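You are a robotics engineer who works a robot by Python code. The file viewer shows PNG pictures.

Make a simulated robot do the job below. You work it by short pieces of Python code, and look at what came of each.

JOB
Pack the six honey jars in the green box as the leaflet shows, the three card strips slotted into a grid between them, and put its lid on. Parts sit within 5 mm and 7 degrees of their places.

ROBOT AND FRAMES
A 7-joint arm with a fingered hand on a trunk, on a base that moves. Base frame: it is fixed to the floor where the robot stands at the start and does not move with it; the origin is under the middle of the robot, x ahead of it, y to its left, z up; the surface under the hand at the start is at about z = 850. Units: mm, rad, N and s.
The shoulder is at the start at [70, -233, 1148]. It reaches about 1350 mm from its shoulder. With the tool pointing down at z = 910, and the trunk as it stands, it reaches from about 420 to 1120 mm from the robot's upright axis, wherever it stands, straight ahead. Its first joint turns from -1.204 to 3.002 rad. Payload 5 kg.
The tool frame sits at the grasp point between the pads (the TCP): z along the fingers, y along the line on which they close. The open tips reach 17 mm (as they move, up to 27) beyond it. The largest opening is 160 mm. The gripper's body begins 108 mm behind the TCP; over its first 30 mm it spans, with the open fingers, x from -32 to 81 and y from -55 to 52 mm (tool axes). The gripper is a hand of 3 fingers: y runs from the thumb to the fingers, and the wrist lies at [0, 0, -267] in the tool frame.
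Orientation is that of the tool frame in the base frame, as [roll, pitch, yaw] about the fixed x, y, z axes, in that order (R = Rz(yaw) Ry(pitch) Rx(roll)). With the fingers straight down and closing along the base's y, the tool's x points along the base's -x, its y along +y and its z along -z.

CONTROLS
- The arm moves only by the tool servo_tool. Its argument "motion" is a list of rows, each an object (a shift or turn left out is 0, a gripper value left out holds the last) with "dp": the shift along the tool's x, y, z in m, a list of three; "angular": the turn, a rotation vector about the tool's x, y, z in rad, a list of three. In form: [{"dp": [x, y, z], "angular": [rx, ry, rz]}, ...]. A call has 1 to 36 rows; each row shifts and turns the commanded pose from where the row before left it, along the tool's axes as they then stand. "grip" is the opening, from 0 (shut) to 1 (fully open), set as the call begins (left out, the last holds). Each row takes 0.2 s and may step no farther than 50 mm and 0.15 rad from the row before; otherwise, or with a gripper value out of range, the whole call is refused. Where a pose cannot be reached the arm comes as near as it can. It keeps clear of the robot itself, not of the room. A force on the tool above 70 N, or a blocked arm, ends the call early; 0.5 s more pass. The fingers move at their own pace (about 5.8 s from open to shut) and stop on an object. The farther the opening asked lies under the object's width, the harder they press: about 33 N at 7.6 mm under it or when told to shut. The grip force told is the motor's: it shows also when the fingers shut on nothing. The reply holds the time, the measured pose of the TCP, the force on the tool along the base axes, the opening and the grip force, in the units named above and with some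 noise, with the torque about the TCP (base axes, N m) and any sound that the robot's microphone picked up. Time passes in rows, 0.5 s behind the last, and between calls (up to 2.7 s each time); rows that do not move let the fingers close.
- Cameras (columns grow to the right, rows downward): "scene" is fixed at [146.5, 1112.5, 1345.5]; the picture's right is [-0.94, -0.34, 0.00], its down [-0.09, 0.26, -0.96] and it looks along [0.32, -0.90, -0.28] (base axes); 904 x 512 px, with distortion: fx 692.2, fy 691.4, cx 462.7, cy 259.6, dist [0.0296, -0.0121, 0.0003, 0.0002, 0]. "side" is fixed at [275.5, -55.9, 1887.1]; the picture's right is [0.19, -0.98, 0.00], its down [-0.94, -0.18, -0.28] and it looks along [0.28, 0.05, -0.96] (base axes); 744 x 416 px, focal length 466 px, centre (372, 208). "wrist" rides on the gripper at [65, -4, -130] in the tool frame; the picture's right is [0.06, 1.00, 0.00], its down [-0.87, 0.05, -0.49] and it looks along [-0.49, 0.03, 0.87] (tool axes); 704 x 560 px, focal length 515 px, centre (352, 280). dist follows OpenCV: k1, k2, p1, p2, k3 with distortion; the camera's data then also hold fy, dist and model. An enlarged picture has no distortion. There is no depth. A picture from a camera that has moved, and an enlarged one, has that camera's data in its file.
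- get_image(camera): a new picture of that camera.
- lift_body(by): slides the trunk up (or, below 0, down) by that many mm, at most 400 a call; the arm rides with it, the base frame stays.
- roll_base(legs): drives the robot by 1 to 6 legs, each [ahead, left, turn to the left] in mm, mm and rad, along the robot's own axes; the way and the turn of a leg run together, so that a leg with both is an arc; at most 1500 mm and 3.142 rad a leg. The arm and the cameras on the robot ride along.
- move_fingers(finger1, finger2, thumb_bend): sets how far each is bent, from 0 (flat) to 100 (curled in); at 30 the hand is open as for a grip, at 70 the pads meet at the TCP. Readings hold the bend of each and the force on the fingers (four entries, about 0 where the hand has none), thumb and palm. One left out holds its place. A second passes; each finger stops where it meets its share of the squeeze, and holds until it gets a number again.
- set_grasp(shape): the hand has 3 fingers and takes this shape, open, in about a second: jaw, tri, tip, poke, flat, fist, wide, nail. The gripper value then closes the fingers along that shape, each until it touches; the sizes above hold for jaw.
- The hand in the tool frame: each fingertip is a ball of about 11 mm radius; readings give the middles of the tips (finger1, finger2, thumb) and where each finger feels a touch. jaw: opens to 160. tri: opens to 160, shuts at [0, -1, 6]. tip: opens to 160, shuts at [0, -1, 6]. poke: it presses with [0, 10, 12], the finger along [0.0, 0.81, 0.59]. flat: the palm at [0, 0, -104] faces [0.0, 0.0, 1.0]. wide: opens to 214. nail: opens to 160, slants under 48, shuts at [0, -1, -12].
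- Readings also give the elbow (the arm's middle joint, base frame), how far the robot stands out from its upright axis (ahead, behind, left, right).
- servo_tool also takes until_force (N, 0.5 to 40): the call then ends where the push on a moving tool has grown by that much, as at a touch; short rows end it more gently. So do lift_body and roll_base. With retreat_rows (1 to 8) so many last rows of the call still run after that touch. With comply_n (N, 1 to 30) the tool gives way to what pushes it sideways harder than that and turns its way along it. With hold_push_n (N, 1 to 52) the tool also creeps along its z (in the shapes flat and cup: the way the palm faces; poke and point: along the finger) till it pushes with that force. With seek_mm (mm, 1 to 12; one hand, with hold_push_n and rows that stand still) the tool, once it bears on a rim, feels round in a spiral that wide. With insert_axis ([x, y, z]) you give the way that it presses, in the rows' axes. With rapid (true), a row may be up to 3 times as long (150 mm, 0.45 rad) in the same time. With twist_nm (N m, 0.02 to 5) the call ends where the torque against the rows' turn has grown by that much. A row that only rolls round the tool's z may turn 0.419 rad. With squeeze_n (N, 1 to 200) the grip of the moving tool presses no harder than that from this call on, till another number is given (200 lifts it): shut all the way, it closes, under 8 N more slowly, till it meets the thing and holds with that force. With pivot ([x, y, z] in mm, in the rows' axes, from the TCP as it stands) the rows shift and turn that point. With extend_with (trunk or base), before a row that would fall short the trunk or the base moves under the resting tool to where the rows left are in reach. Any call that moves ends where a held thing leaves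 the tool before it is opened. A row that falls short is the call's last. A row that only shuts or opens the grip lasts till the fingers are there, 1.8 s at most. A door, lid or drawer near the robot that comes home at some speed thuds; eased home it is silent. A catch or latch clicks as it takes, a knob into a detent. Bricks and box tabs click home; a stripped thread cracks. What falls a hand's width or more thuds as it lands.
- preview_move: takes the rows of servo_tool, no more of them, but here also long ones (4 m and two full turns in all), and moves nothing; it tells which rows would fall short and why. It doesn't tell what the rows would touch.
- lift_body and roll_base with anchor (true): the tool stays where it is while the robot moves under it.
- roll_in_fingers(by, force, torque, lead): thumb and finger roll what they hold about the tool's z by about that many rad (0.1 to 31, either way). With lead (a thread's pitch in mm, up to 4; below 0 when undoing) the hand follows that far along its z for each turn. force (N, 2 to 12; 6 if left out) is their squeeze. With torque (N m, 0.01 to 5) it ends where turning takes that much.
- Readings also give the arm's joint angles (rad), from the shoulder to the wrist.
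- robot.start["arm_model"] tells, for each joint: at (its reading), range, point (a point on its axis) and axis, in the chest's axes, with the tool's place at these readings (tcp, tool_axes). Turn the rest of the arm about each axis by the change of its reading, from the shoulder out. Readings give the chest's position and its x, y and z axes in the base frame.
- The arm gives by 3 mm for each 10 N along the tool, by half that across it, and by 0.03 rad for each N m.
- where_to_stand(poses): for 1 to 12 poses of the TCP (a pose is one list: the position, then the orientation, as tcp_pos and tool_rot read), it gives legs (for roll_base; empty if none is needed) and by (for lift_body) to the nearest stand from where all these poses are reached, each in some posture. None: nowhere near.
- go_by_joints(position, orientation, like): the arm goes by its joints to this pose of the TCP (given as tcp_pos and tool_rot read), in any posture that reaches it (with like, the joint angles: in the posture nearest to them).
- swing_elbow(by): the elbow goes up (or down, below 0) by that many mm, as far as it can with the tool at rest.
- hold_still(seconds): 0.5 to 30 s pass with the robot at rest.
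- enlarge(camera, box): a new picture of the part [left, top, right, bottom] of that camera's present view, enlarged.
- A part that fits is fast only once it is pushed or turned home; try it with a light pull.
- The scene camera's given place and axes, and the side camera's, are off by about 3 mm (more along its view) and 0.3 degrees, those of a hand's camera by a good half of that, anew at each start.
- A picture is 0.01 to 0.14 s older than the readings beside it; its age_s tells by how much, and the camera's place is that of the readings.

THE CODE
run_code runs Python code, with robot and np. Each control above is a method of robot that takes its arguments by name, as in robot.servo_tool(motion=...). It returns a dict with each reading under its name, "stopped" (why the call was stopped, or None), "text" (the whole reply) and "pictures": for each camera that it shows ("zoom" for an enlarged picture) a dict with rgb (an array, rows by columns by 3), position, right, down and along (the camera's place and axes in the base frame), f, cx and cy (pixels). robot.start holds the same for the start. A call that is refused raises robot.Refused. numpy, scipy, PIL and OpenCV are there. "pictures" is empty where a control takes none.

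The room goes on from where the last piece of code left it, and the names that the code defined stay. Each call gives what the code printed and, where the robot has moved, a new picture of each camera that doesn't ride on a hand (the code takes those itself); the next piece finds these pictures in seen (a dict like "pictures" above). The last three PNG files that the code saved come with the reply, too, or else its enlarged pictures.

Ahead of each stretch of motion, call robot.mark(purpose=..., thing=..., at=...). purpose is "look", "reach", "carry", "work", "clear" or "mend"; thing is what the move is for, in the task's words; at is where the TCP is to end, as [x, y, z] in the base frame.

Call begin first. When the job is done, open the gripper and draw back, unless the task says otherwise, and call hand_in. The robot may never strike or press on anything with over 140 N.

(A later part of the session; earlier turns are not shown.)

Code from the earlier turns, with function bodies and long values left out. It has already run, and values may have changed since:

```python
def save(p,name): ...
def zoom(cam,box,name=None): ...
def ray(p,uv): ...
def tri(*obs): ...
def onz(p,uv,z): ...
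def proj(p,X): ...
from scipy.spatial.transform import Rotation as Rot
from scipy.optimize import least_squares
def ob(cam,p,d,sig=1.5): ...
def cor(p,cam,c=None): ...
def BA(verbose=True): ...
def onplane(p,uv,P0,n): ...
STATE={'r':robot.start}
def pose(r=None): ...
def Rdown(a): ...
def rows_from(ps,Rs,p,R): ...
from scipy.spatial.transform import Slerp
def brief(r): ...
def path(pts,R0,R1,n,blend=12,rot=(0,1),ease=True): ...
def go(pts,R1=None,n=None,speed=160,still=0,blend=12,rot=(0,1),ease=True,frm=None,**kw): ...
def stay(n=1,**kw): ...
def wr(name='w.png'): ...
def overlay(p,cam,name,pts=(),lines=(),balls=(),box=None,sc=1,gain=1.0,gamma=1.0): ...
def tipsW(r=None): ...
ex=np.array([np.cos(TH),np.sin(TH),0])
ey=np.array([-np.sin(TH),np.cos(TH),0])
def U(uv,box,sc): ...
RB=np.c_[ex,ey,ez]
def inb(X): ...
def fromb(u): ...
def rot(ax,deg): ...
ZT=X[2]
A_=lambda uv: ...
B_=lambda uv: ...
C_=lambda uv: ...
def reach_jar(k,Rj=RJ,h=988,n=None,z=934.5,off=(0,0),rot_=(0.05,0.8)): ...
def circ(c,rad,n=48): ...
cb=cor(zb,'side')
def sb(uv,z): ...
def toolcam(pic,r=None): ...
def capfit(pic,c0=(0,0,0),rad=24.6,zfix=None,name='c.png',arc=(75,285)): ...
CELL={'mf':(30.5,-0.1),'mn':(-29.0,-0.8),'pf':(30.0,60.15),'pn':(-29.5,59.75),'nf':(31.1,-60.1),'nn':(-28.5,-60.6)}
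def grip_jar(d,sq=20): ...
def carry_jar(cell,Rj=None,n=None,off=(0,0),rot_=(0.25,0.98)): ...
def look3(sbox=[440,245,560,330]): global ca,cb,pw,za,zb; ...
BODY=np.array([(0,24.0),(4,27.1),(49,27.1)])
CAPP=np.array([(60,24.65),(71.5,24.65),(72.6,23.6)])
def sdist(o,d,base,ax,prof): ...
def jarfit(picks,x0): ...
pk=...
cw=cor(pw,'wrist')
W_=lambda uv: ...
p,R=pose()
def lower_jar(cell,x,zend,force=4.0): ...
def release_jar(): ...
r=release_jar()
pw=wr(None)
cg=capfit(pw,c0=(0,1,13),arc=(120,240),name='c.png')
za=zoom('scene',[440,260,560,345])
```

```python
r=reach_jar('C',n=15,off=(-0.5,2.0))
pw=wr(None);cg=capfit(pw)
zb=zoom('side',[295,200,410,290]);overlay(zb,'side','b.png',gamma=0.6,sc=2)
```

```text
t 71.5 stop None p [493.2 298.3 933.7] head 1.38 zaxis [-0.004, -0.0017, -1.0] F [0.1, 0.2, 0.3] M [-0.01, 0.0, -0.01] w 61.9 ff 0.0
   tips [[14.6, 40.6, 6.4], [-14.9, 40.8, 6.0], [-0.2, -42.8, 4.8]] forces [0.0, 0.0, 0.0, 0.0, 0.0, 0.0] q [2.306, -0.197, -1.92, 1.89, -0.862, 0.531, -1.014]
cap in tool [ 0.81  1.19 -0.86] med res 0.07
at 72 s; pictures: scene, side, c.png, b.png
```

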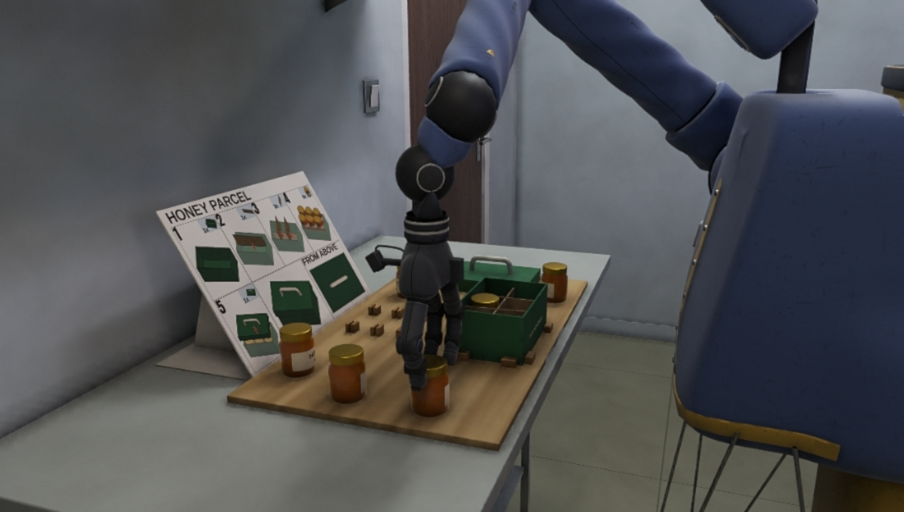

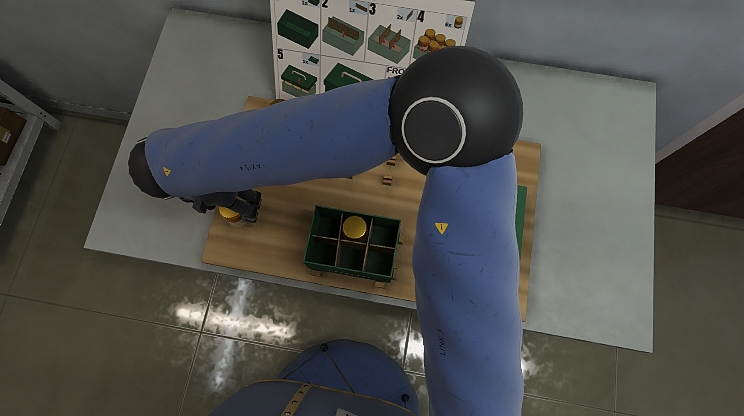

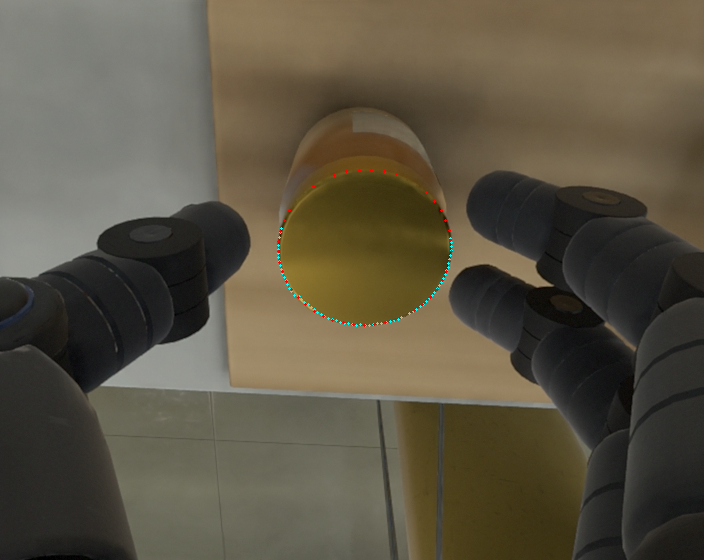

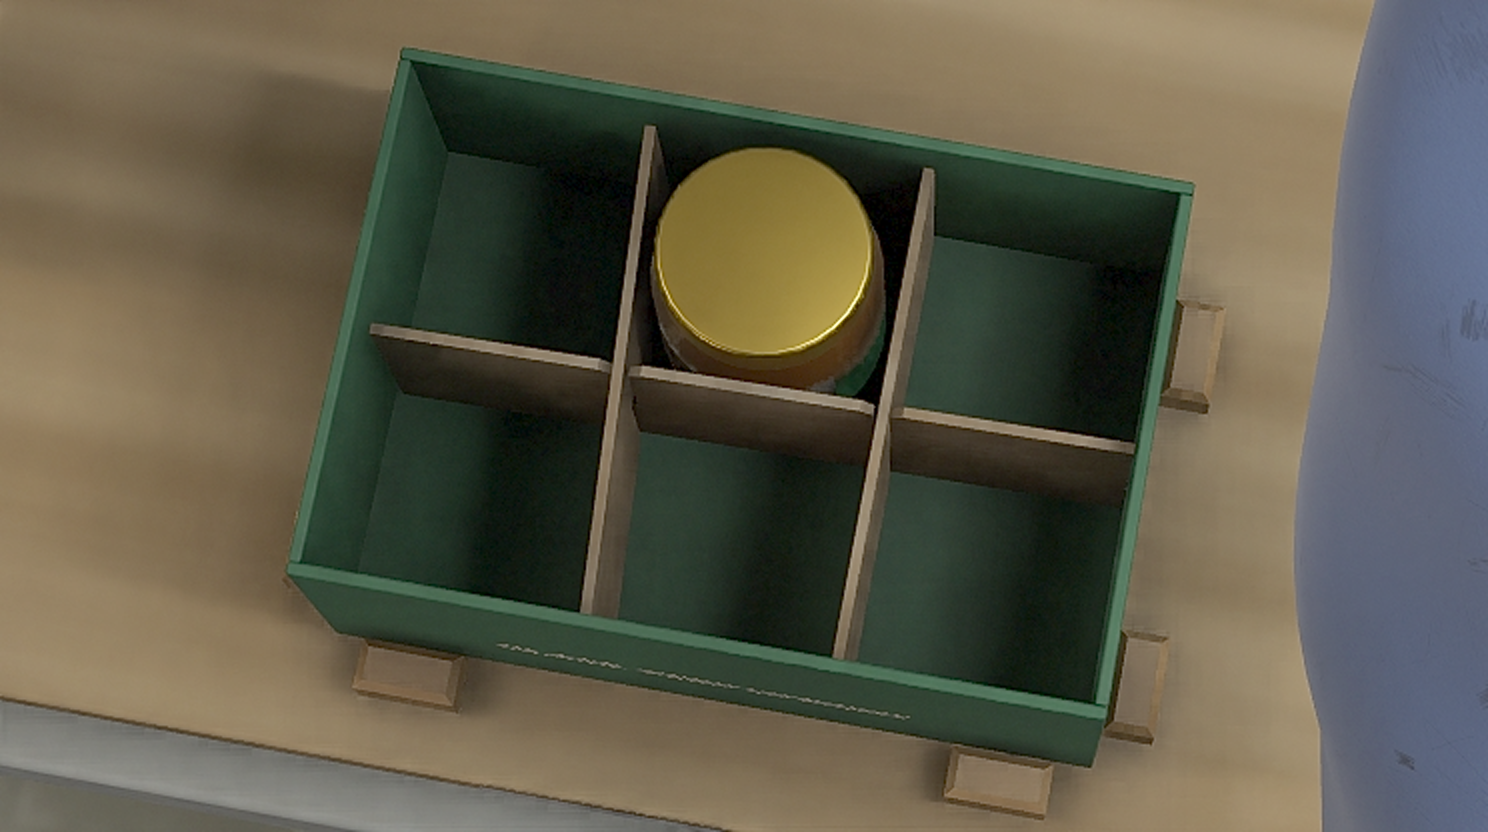

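```python
def cells(sp,sn,lg,rim=((411,60),(302,560),(1096,704),(1181,193))):
    global cb
    cb=cor(zb,'side')
    def ly(a,b,z):
        a,b=sb(a,z),sb(b,z);return lambda x:a[1]+(x-a[0])*(b[1]-a[1])/(b[0]-a[0])
    def lx(a,b,z):
        a,b=sb(a,z),sb(b,z);return lambda y:a[0]+(y-a[1])*(b[0]-a[0])/(b[1]-a[1])
    P,N,L=ly(*sp,ZT),ly(*sn,ZT),lx(*lg,ZT)
    WP,WN,WF,WR=ly(rim[0],rim[1],945.7),ly(rim[3],rim[2],945.7),lx(rim[0],rim[3],945.7),lx(rim[1],rim[2],945.7)
    for a,y in (('p',60),('m',0),('n',-60)):
        for b,x in (('f',30),('n',-29)):
            xs=(L(y)+1.25,WF(y)) if b=='f' else (WR(y),L(y)-1.25)
            ys={'p':(P(x)+1.25,WP(x)),'m':(N(x)+1.25,P(x)-1.25),'n':(WN(x),N(x)-1.25)}[a]
            CELL[a+b]=(np.mean(xs),np.mean(ys));print(a+b,np.array(CELL[a+b]),'size %.1f %.1f'%(xs[1]-xs[0],ys[1]-ys[0]))
cells(((650,127),(586,610)),((929,169),(838,655)),((370,328),(1134,448)))
r=grip_jar([cg[0]+0.5,cg[1]-0.9,cg[2]+0.3])
assert min(r['finger forces'][0],r['finger forces'][1],r['finger forces'][4])>3
r=carry_jar('mn',off=(-1.0,3.5))
look3()
```

```text
pf [29.95 61.08] size 58.0 55.4
pn [-29.51  58.93] size 55.9 59.2
mf [30.52  0.69] size 56.9 60.4
mn [-29.   -1.3] size 57.1 56.3
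nf [ 31.1 -60.2] size 55.8 56.3
nn [-28.49 -60.21] size 58.4 56.5
t 72.8 stop None p [494.5 298.  934.9] head 1.49 zaxis [-0.004, -0.0017, -1.0] F [0.1, 0.4, 0.1] M [0.0, 0.02, 0.02] w 41.0 ff 19.9
   tips [[15.1, 30.9, 6.2], [-15.7, 30.9, 5.6], [0.0, -30.6, 3.7]] forces [9.0, 8.9, 0.0, 0.0, 18.7, 0.1] q [2.306, -0.195, -1.92, 1.89, -0.864, 0.532, -1.018]
    touch: [[11.3, 22.9, 6.0], [-10.8, 24.4, 6.0], [1.6, -23.8, 5.0]]
t 77.8 stop None p [ 439.1   24.5 1024.4] head 1.38 zaxis [0.0011, -0.0056, -1.0] F [1.4, -0.4, -2.1] M [0.01, -0.01, 0.02] w 41.3 ff 20.4
   tips [[15.1, 30.9, 6.2], [-15.7, 30.9, 5.6], [0.0, -30.6, 3.7]] forces [9.0, 8.7, 0.1, 0.0, 18.0, 0.1] q [2.471, 0.314, -1.888, 2.375, -0.927, 0.576, -1.056]
    touch: [[11.5, 22.8, 6.7], [-11.1, 24.2, 7.9], [0.3, -23.3, 5.0]]
at 78 s; pictures: scene, side, a.png, b.png, c.png
```

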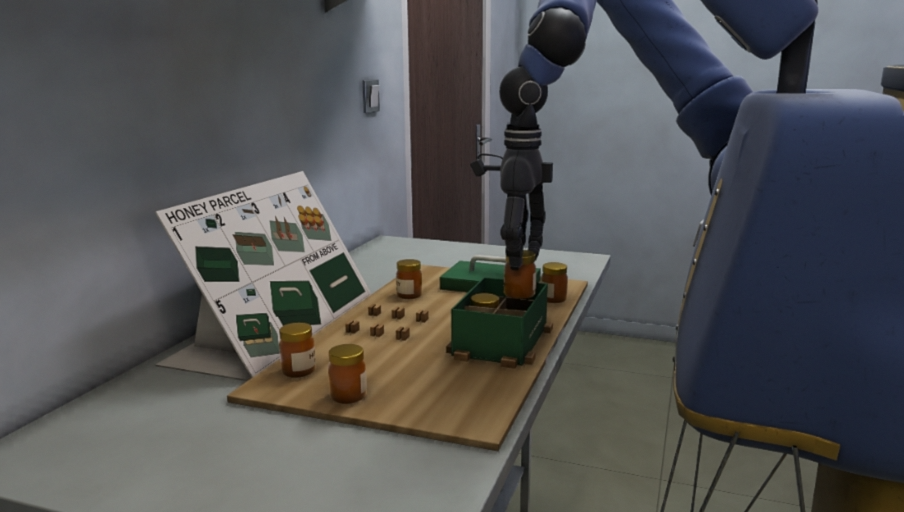

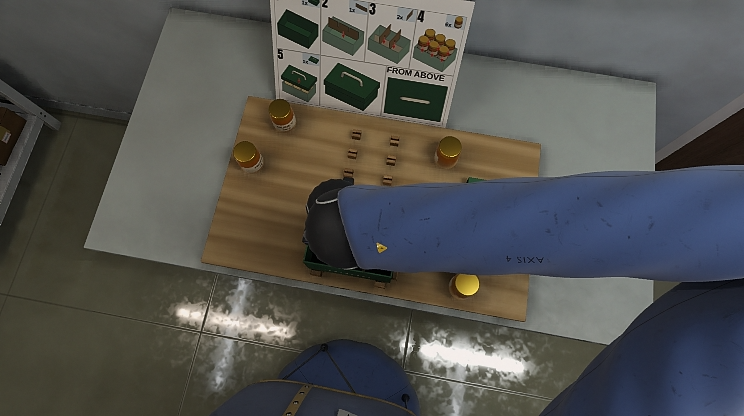

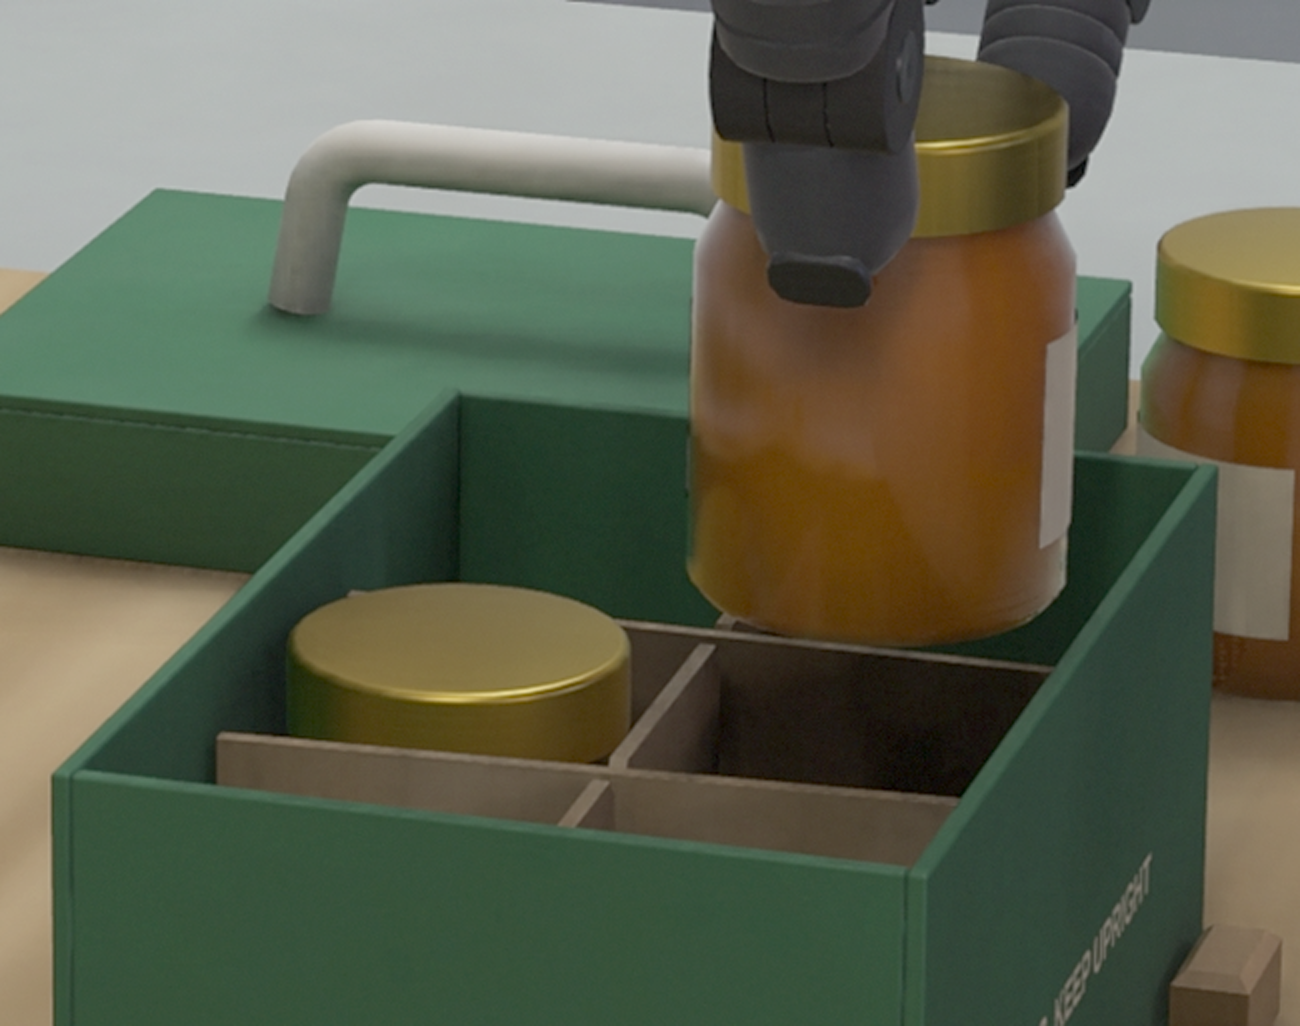

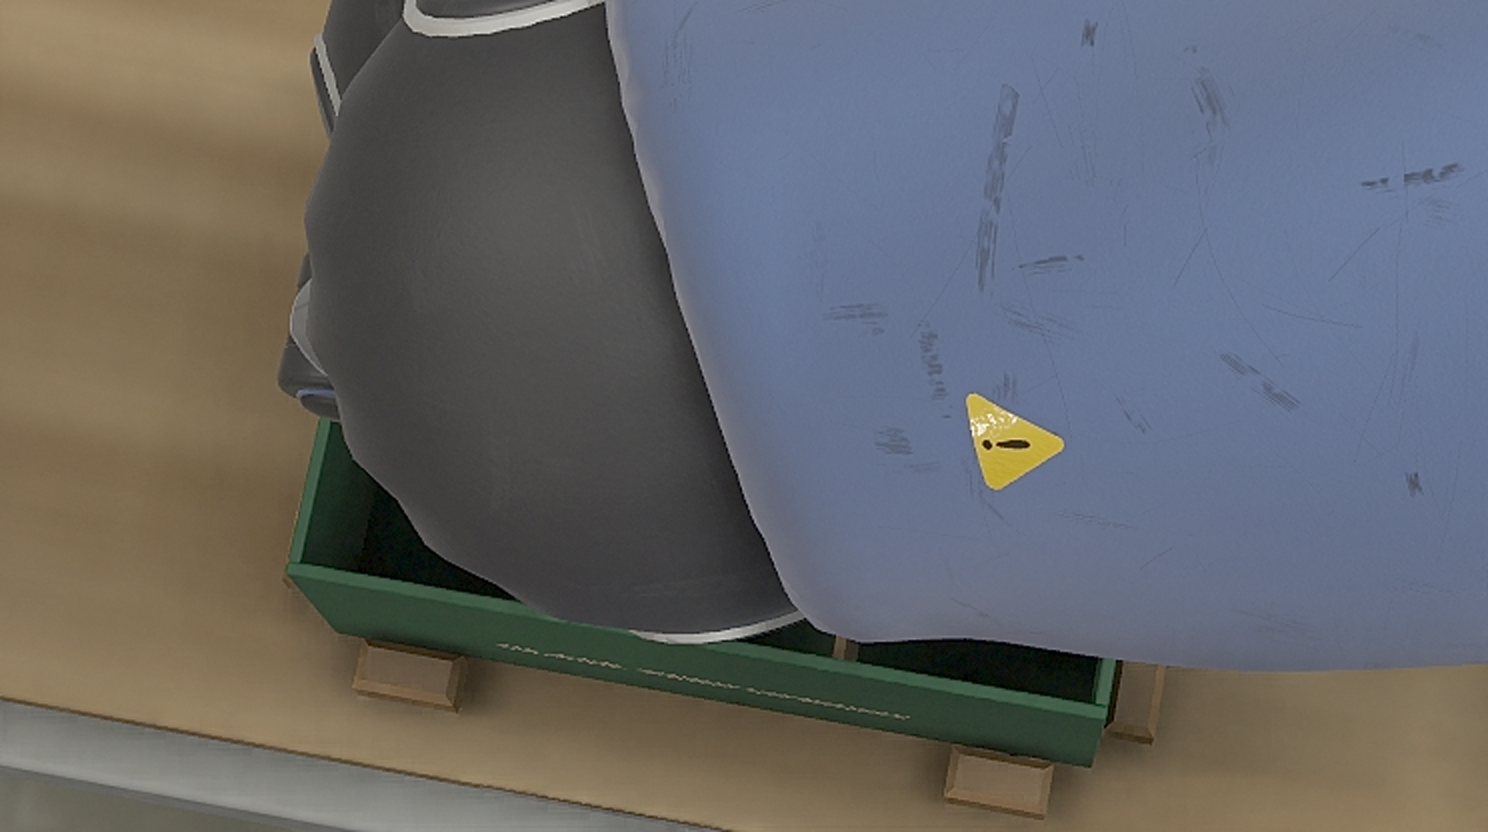

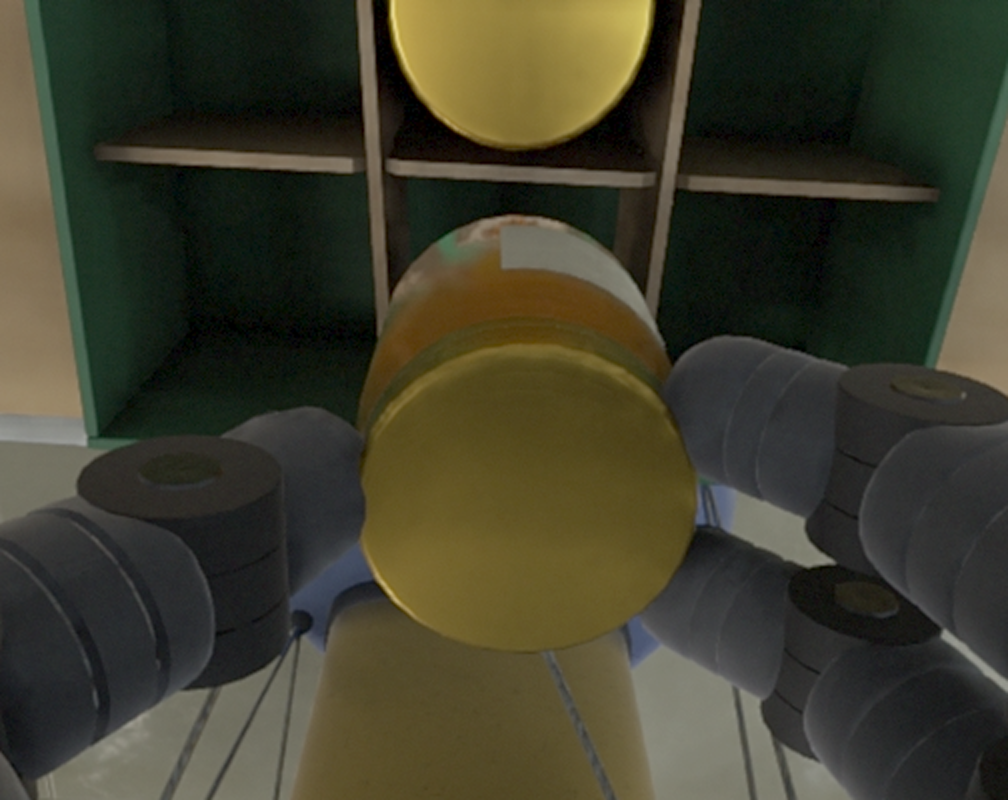

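```python
def regwrist(refs):
    # shift the wrist camera so that known box points (box frame) match their picks
    global cw
    c=cor(pw,'wrist');c0=c['position'].copy()
    def res(d):
        c['position']=c0+d
        return np.r_[np.concatenate([proj(c,fromb(X))-U(uv,[100,0],2) for uv,X in refs])/0.7,(d-[0,0,1.2])/[4,4,1.0]]
    s=least_squares(res,np.zeros(3));c['position']=c0+s.x;cw=c;print('wrist shift',s.x,'res',np.round(s.fun[:-3]*0.7,1))
LP=np.r_[sb((370,328),ZT),ZT];LN=np.r_[sb((1134,448),ZT),ZT]
regwrist([((94,152),LP),((940,193),LN),((97,434),(-57.4,88.4,945.7))])
pkS=[(A_(u),BODY) for u in [(692,320),(687,560),(1077,320),(1067,570),(880,646)]]+[(A_(u),CAPP) for u in [(712,165),(1068,140),(940,57)]]
pkW=[(W_(u),BODY) for u in [(515,214),(440,241),(400,283),(370,362),(590,238),(630,282),(665,360)]]+[(W_(u),CAPP) for u in [(530,653),(698,495),(400,598),(640,612)]]
x=jarfit(pkW,[-29,-1,952,0,0]);x=jarfit(pkS+pkW,[-29,-1,952,0,0])
```

```text
wrist shift [ 2.17 -3.32 -0.05] res [-0.4 -1.  -0.4  0.8  0.9  0.1]
jar base [-30.51  -0.59 951.15] top minus base [-0.97 -0.86] res [ 0.7 -0.1 -0.3  0.3  0.2 -0.2 -0.4  0.2  0.  -0.6  0. ]
jar base [-30.12  -0.84 951.75] top minus base [-0.46 -0.14] res [ 0.2  0.1 -0.2 -0.3  0.5  0.3  0.1  0.1  0.3 -0.3 -0.3  0.1 -0.2 -0.6 -0.7  0.6  0.2 -0.6  0.4]
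at 78 s; pictures: none, as the robot has not moved
```

```python
r=lower_jar('mn',[-30.1,-0.6,951.7,0,0],878.2)
pw=wr(None);overlay(pw,'wrist','c.png',gamma=0.6)
za=zoom('scene',[440,260,560,345]);overlay(za,'scene','a.png',gamma=0.6)
```

```text
t 81.6 stop None p [441.3  26.4 950.2] head 1.38 zaxis [0.0011, -0.0056, -1.0] F [0.1, 0.5, -2.1] M [0.01, 0.01, 0.0] w 41.3 ff 19.6
   tips [[15.1, 30.9, 6.2], [-15.7, 30.9, 5.6], [0.0, -30.6, 3.7]] forces [9.0, 8.7, 0.1, 0.0, 17.9, 0.0] q [2.374, 0.258, -1.957, 2.409, -0.899, 0.41, -1.028]
    touch: [[12.1, 22.3, 5.3], [-10.9, 24.3, 6.1], [1.9, -22.9, 5.2]]
at 82 s; pictures: scene, side, c.png, a.png
```

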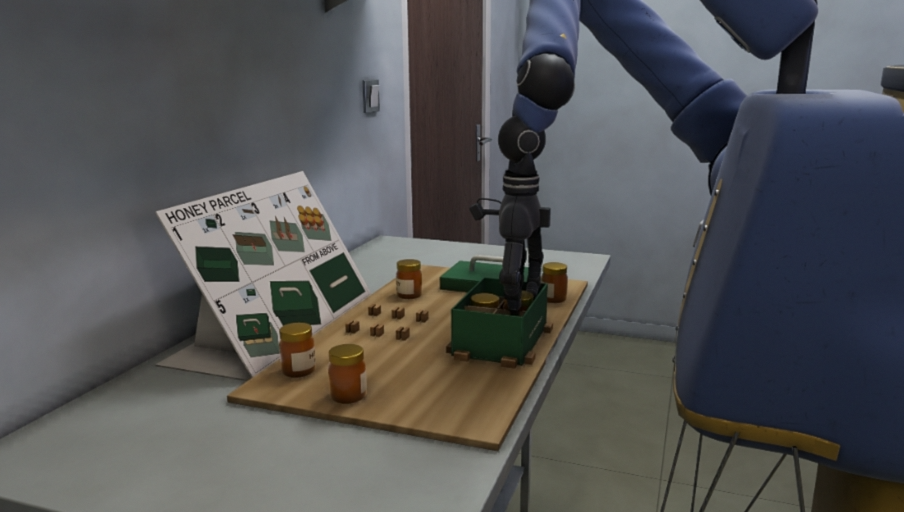

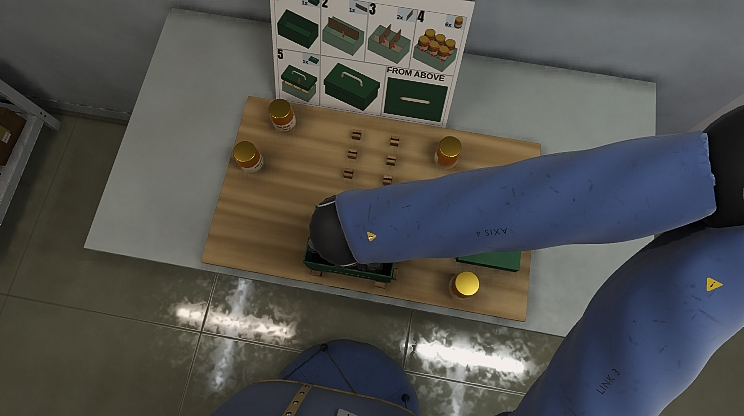

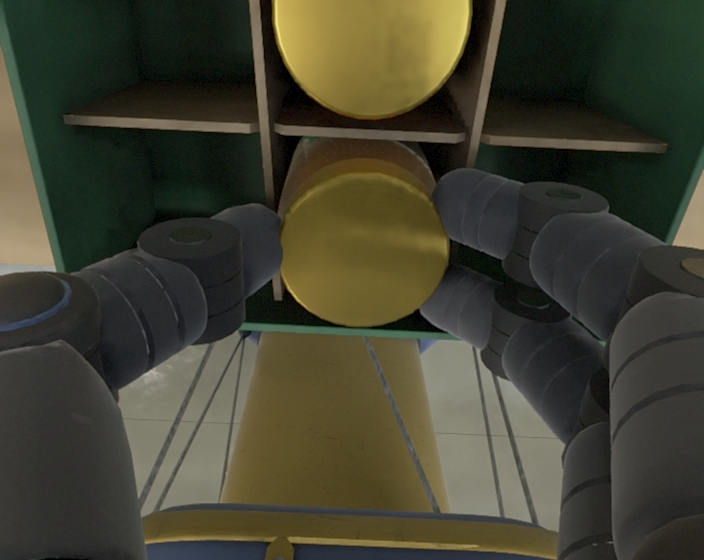

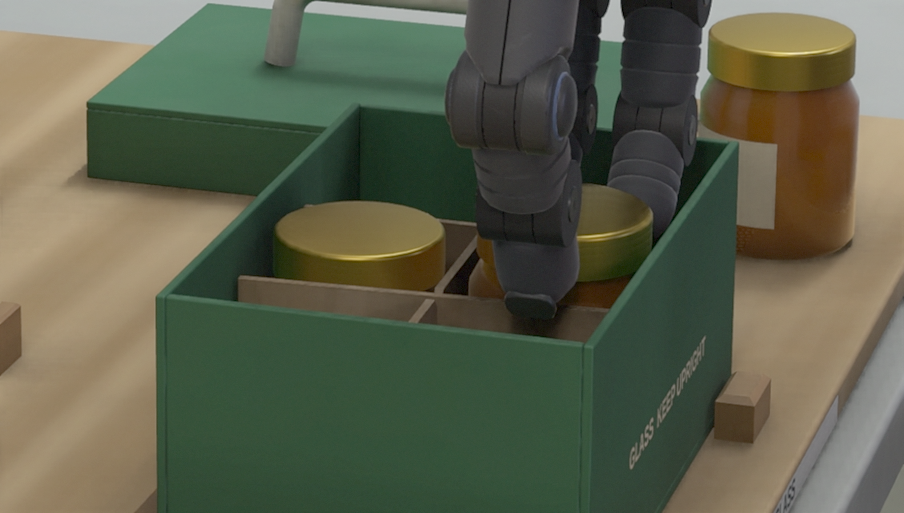

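```python
r=release_jar()
r=reach_jar('B',n=16,off=(0,1.7))
pw=wr(None);cg=capfit(pw)
zb=zoom('side',[295,200,410,290]);overlay(zb,'side','b.png',gamma=0.6,sc=2)
```

```text
t 82.8 stop None p [441.1  26.  950.6] head 1.38 zaxis [0.0002, -0.0086, -1.0] F [0.1, 0.1, 1.6] M [-0.05, -0.04, -0.01] w 53.2 ff 0.1
   tips [[14.7, 37.6, 5.8], [-14.5, 37.0, 6.0], [-0.1, -38.1, 5.0]] forces [1.6, 0.2, 0.1, 0.0, 0.0, 0.1] q [2.374, 0.258, -1.955, 2.41, -0.899, 0.41, -1.028]
    touch: [[10.4, 37.0, 18.5], -, -]
t 87.1 stop None p [622.  301.9 934.6] head 0.86 zaxis [-0.0, 0.0016, -1.0] F [0.3, 0.3, 0.3] M [0.0, -0.03, -0.03] w 62.0 ff 0.2
   tips [[15.5, 41.8, 7.1], [-15.4, 41.8, 4.9], [-0.8, -43.0, 4.7]] forces [0.1, 0.0, 0.0, 0.1, 0.1, 0.1] q [2.244, -0.197, -2.03, 1.655, -0.909, 0.604, -1.253]
cap in tool [ 0.31 -0.09  0.93] med res 0.06
at 87 s; pictures: scene, side, c.png, b.png
```

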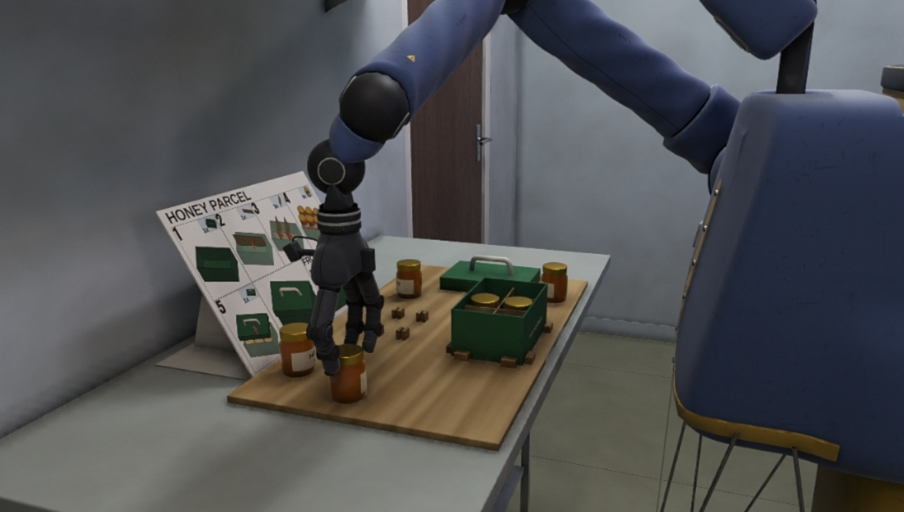

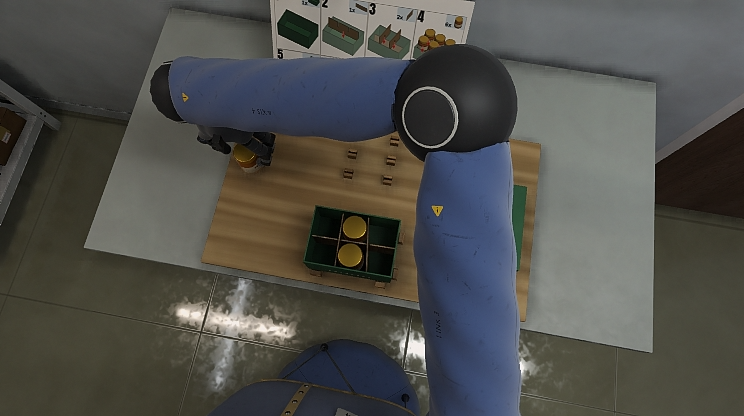

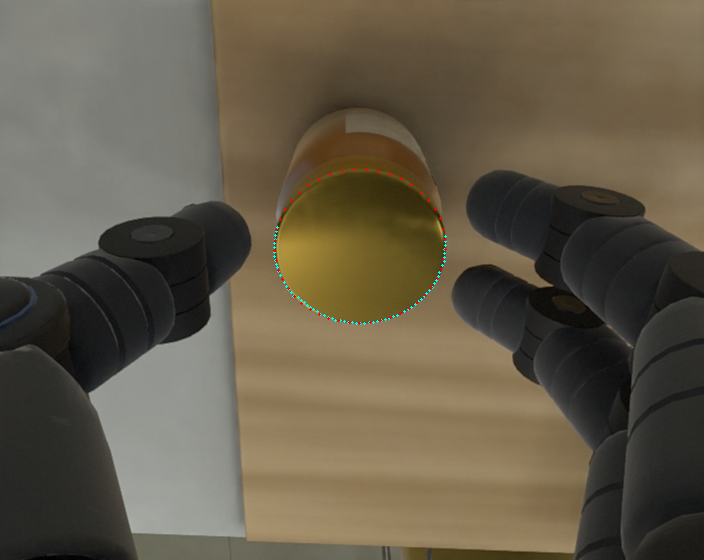

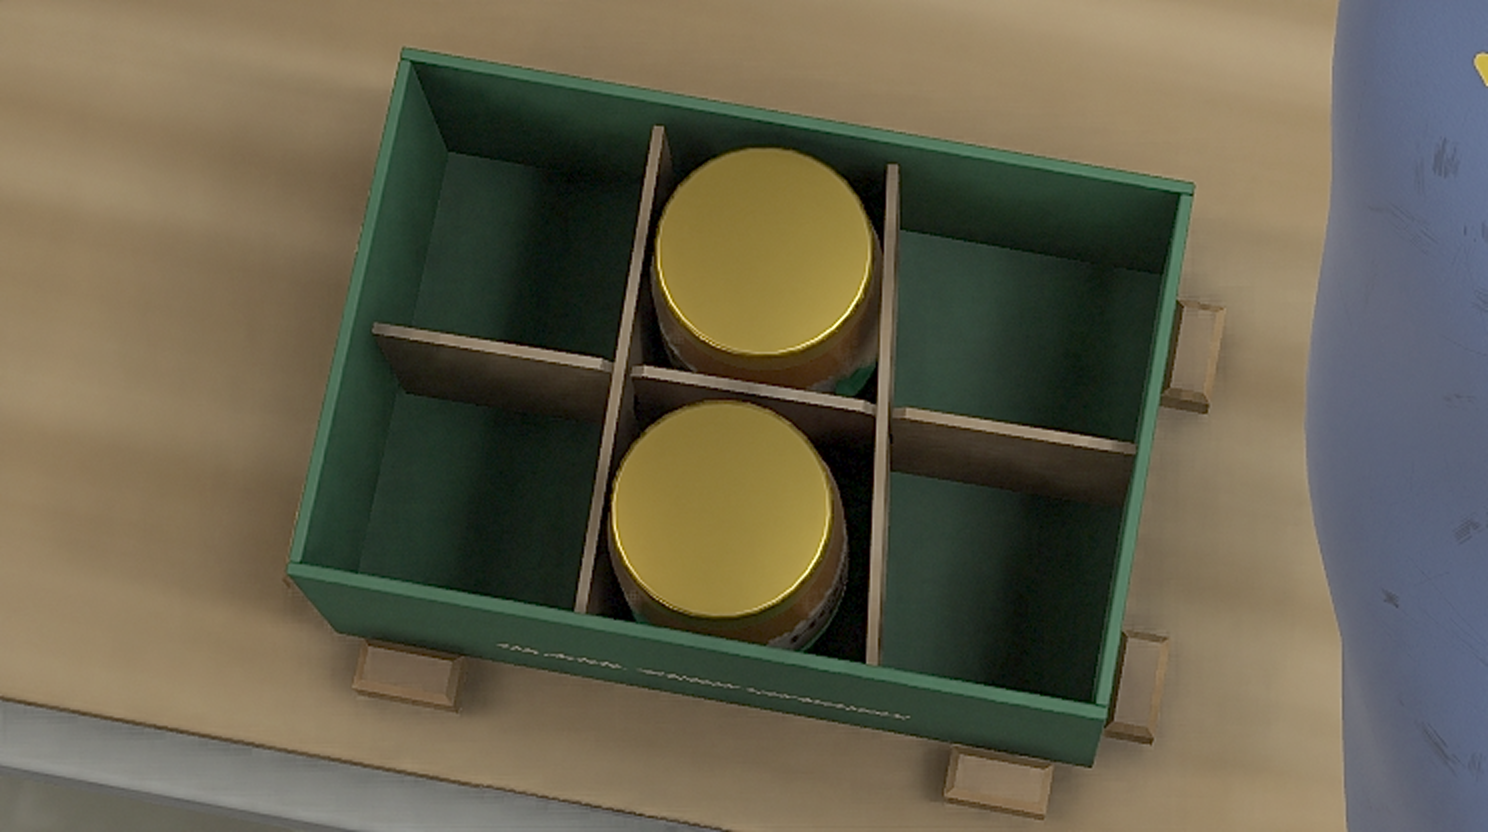

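```python
cells(((658,127),(580,609)),((893,165),(872,661)),((373,328),(1134,448)))
LP=np.r_[sb((373,328),ZT),ZT];LN=LP+[3.27,-174.7,0]
print('-y strip top',sb((893,165),ZT),sb((872,661),ZT),'bottom -y face',sb((900,232),866),sb((895,390),866),sb((889,480),866),sb((880,660),866))
r=grip_jar([cg[0]+0.5,cg[1]-0.9,cg[2]-0.5])
assert min(r['finger forces'][0],r['finger forces'][1],r['finger forces'][4])>3
r=carry_jar('pn',off=(0,2.0))
look3([425,250,545,335])
```

```text
pf [29.99 60.55] size 57.9 56.4
pn [-29.46  59.24] size 56.0 58.6
mf [30.55  2.34] size 56.8 55.0
mn [-28.97  -2.98] size 57.2 60.9
nf [ 31.11 -58.01] size 55.8 60.7
nn [-28.48 -62.2 ] size 58.4 52.6
-y strip top [ 57.7  -22.53] [-55.07 -38.31] bottom -y face [ 58.79 -23.49] [ 19.94 -29.32] [ -1.96 -31.83] [-44.86 -37.48]
t 88.2 stop None p [622.7 302.4 935.1] head 0.86 zaxis [0.0, -0.0006, -1.0] F [0.4, -0.2, -0.2] M [-0.04, -0.01, 0.01] w 41.9 ff 19.8
   tips [[14.9, 30.5, 6.0], [-15.3, 31.6, 6.0], [0.2, -32.2, 3.9]] forces [8.7, 6.9, 0.1, 0.0, 15.9, 0.0] q [2.244, -0.199, -2.03, 1.653, -0.909, 0.604, -1.255]
    touch: [[12.0, 23.4, 5.9], [-11.4, 24.5, 5.9], [0.3, -22.4, 4.7]]
t 93.0 stop None p [ 443.    81.8 1021.7] head 0.86 zaxis [-0.0, 0.0016, -1.0] F [0.5, 1.0, -2.5] M [-0.01, -0.01, 0.03] w 41.7 ff 19.8
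   tips [[14.9, 30.5, 6.0], [-15.3, 31.6, 6.0], [0.2, -32.2, 3.9]] forces [9.1, 7.4, 0.0, 0.0, 16.7, 0.0] q [2.433, 0.218, -1.845, 2.3, -0.927, 0.569, -1.004]
    touch: [[12.0, 22.6, 7.1], [-10.8, 23.3, 6.4], [1.4, -22.7, 4.7]]
at 93 s; pictures: scene, side, a.png, b.png, c.png
```

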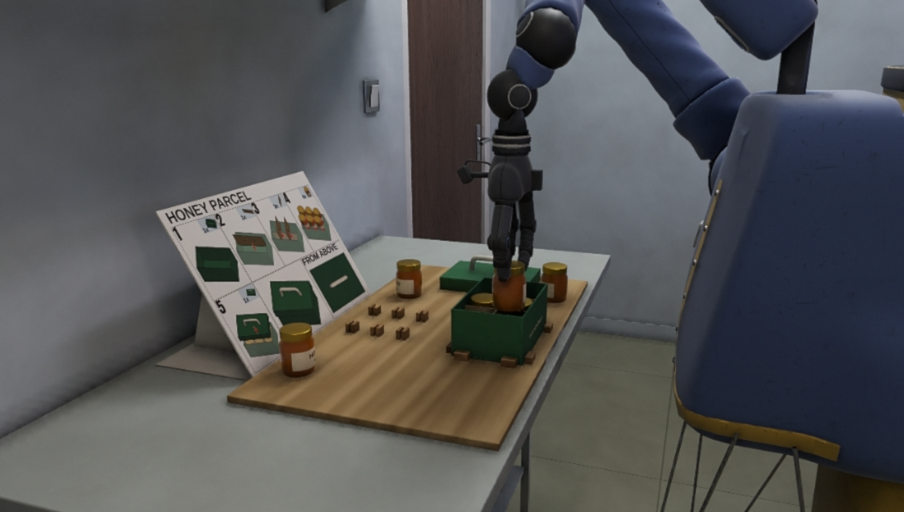

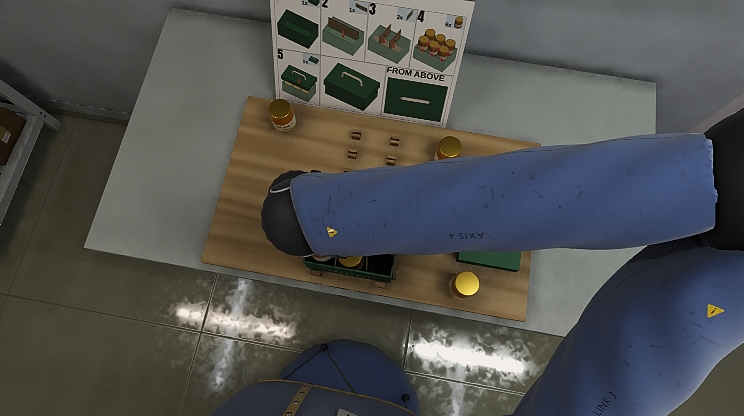

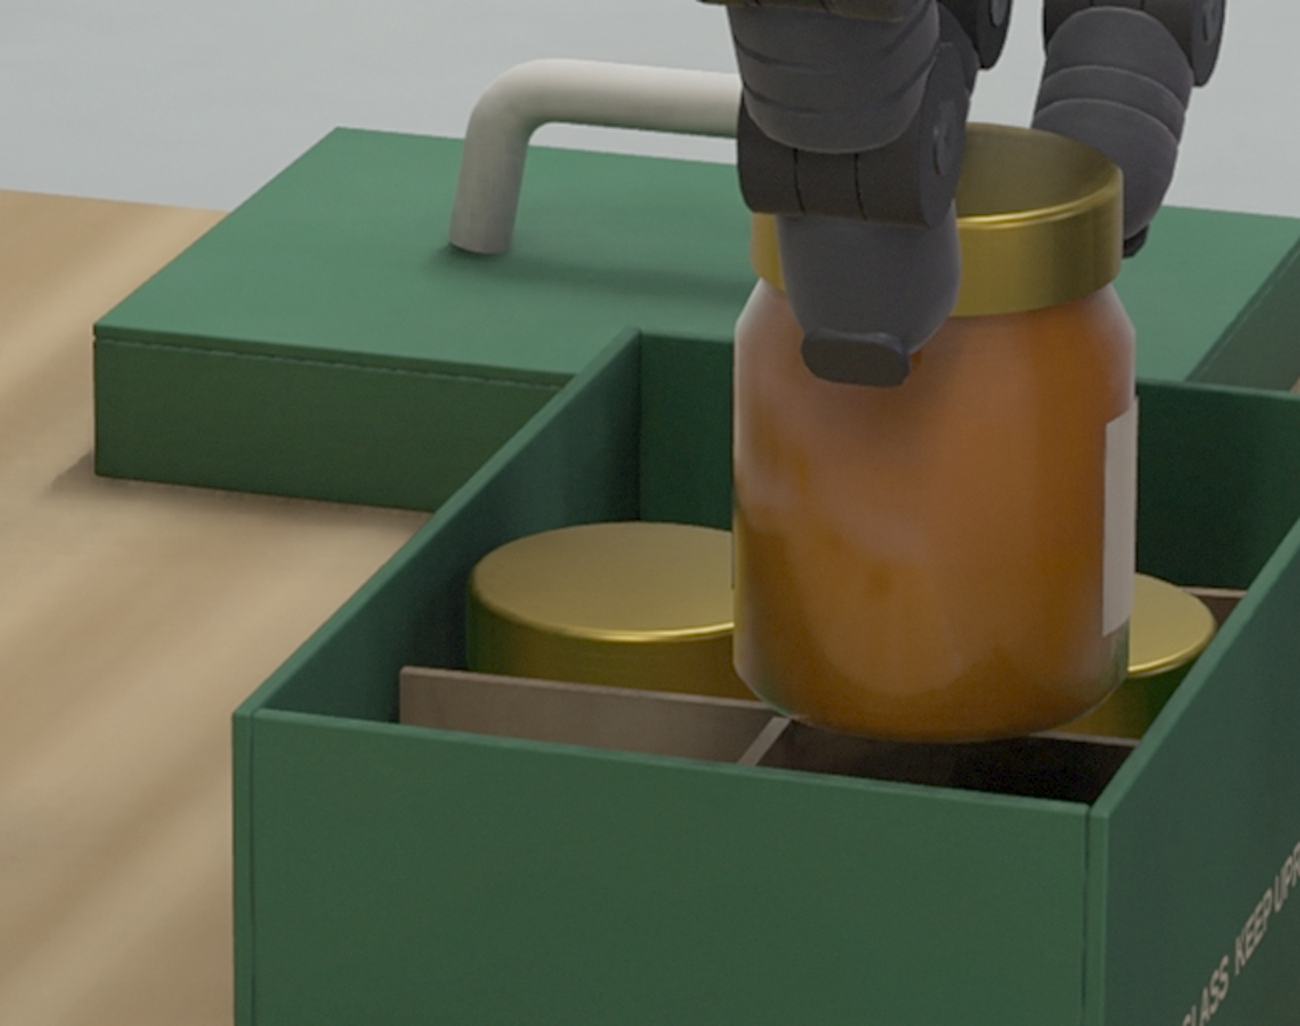

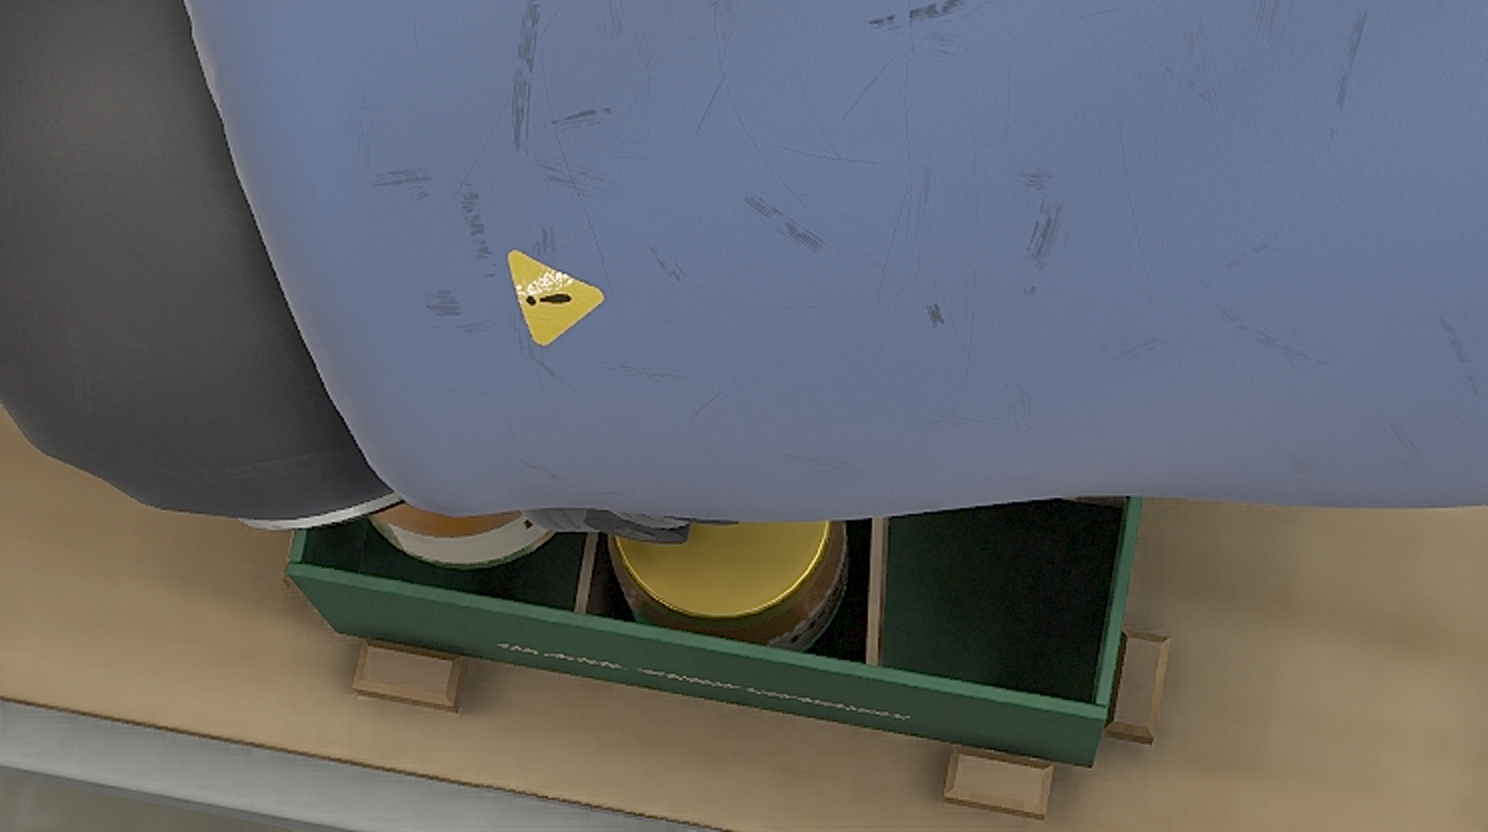

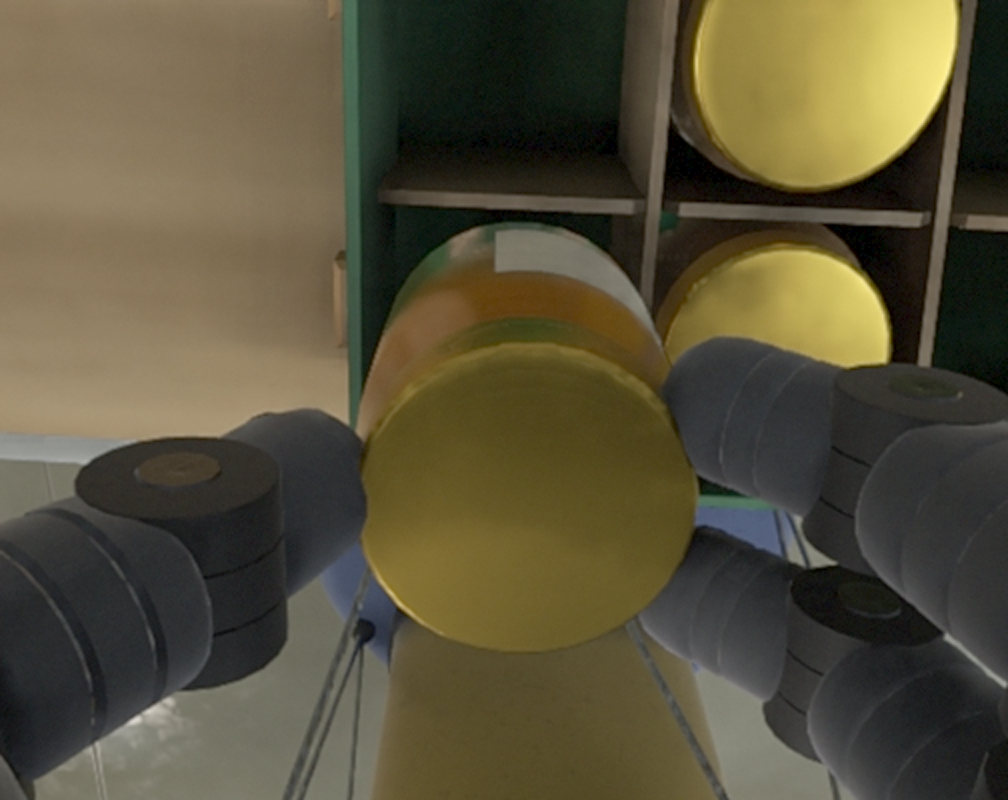

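```python
regwrist([((379,197),LP),((653,208),(0.3,29.7,ZT)),((941,218),(1.4,-30.4,ZT))])
pkS=[(A_(u),BODY) for u in [(734,360),(733,650),(1137,370),(1128,660),(935,745)]]+[(A_(u),CAPP) for u in [(752,235),(1123,215),(990,125)]]
pkB=[(B_(u),BODY) for u in [(462,569),(400,549),(375,527),(520,555),(553,533)]]
pkW=[(W_(u),BODY) for u in [(515,221),(440,247),(405,284),(372,365),(590,243),(630,284),(662,352)]]+[(W_(u),CAPP) for u in [(530,653),(699,495),(400,596),(640,612)]]
x0=[-28,59,950,0,0]
jarfit(pkW,x0);jarfit(pkS+pkB,x0);x=jarfit(pkS+pkW+pkB,x0)
```

```text
wrist shift [ 0.93 -3.94  0.98] res [ 0.  -0.6  0.3 -0.2 -0.2  0.8]
jar base [-27.35  56.76 948.2 ] top minus base [ 0.05 -1.21] res [ 0.3 -0.1 -0.3  0.3  0.1 -0.1 -0.3  0.3  0.1 -0.6 -0. ]
jar base [-27.02  56.5  948.12] top minus base [0.12 0.84] res [ 0.  -0.   0.  -0.4  0.   0.2  0.2  0.   0.3  0.1 -0.  -0.   0.1]
jar base [-27.15  56.61 948.16] top minus base [ 0.46 -0.63] res [ 0.2  0.1 -0.1 -0.5  1.4  0.3  0.   0.1  0.1 -0.2 -0.4  0.1 -0.2 -0.3 -0.4  0.8  0.4 -0.5  0.6  0.2 -0.  -0.1 -0.2 -0.1]
at 93 s; pictures: none, as the robot has not moved
```

```python
r=lower_jar('pn',[-27.15+0.3,56.6+1.3,948.2,0,0],888.6)
pw=wr(None);overlay(pw,'wrist','c.png',gamma=0.6)
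za=zoom('scene',[440,260,560,345]);overlay(za,'scene','a.png',gamma=0.6)
```

```text
t 96.5 stop None p [439.3  83.5 960.4] head 0.86 zaxis [-0.0, 0.0016, -1.0] F [0.8, 0.0, -2.4] M [0.01, -0.01, -0.04] w 41.7 ff 20.1
   tips [[14.9, 30.5, 6.0], [-15.3, 31.6, 6.0], [0.2, -32.2, 3.9]] forces [9.1, 7.2, 0.0, 0.1, 17.3, 0.0] q [2.358, 0.173, -1.89, 2.332, -0.906, 0.443, -0.974]
    touch: [[12.2, 23.0, 7.0], [-11.0, 23.7, 5.1], [1.6, -23.0, 4.2]]
at 97 s; pictures: scene, side, c.png, a.png
```

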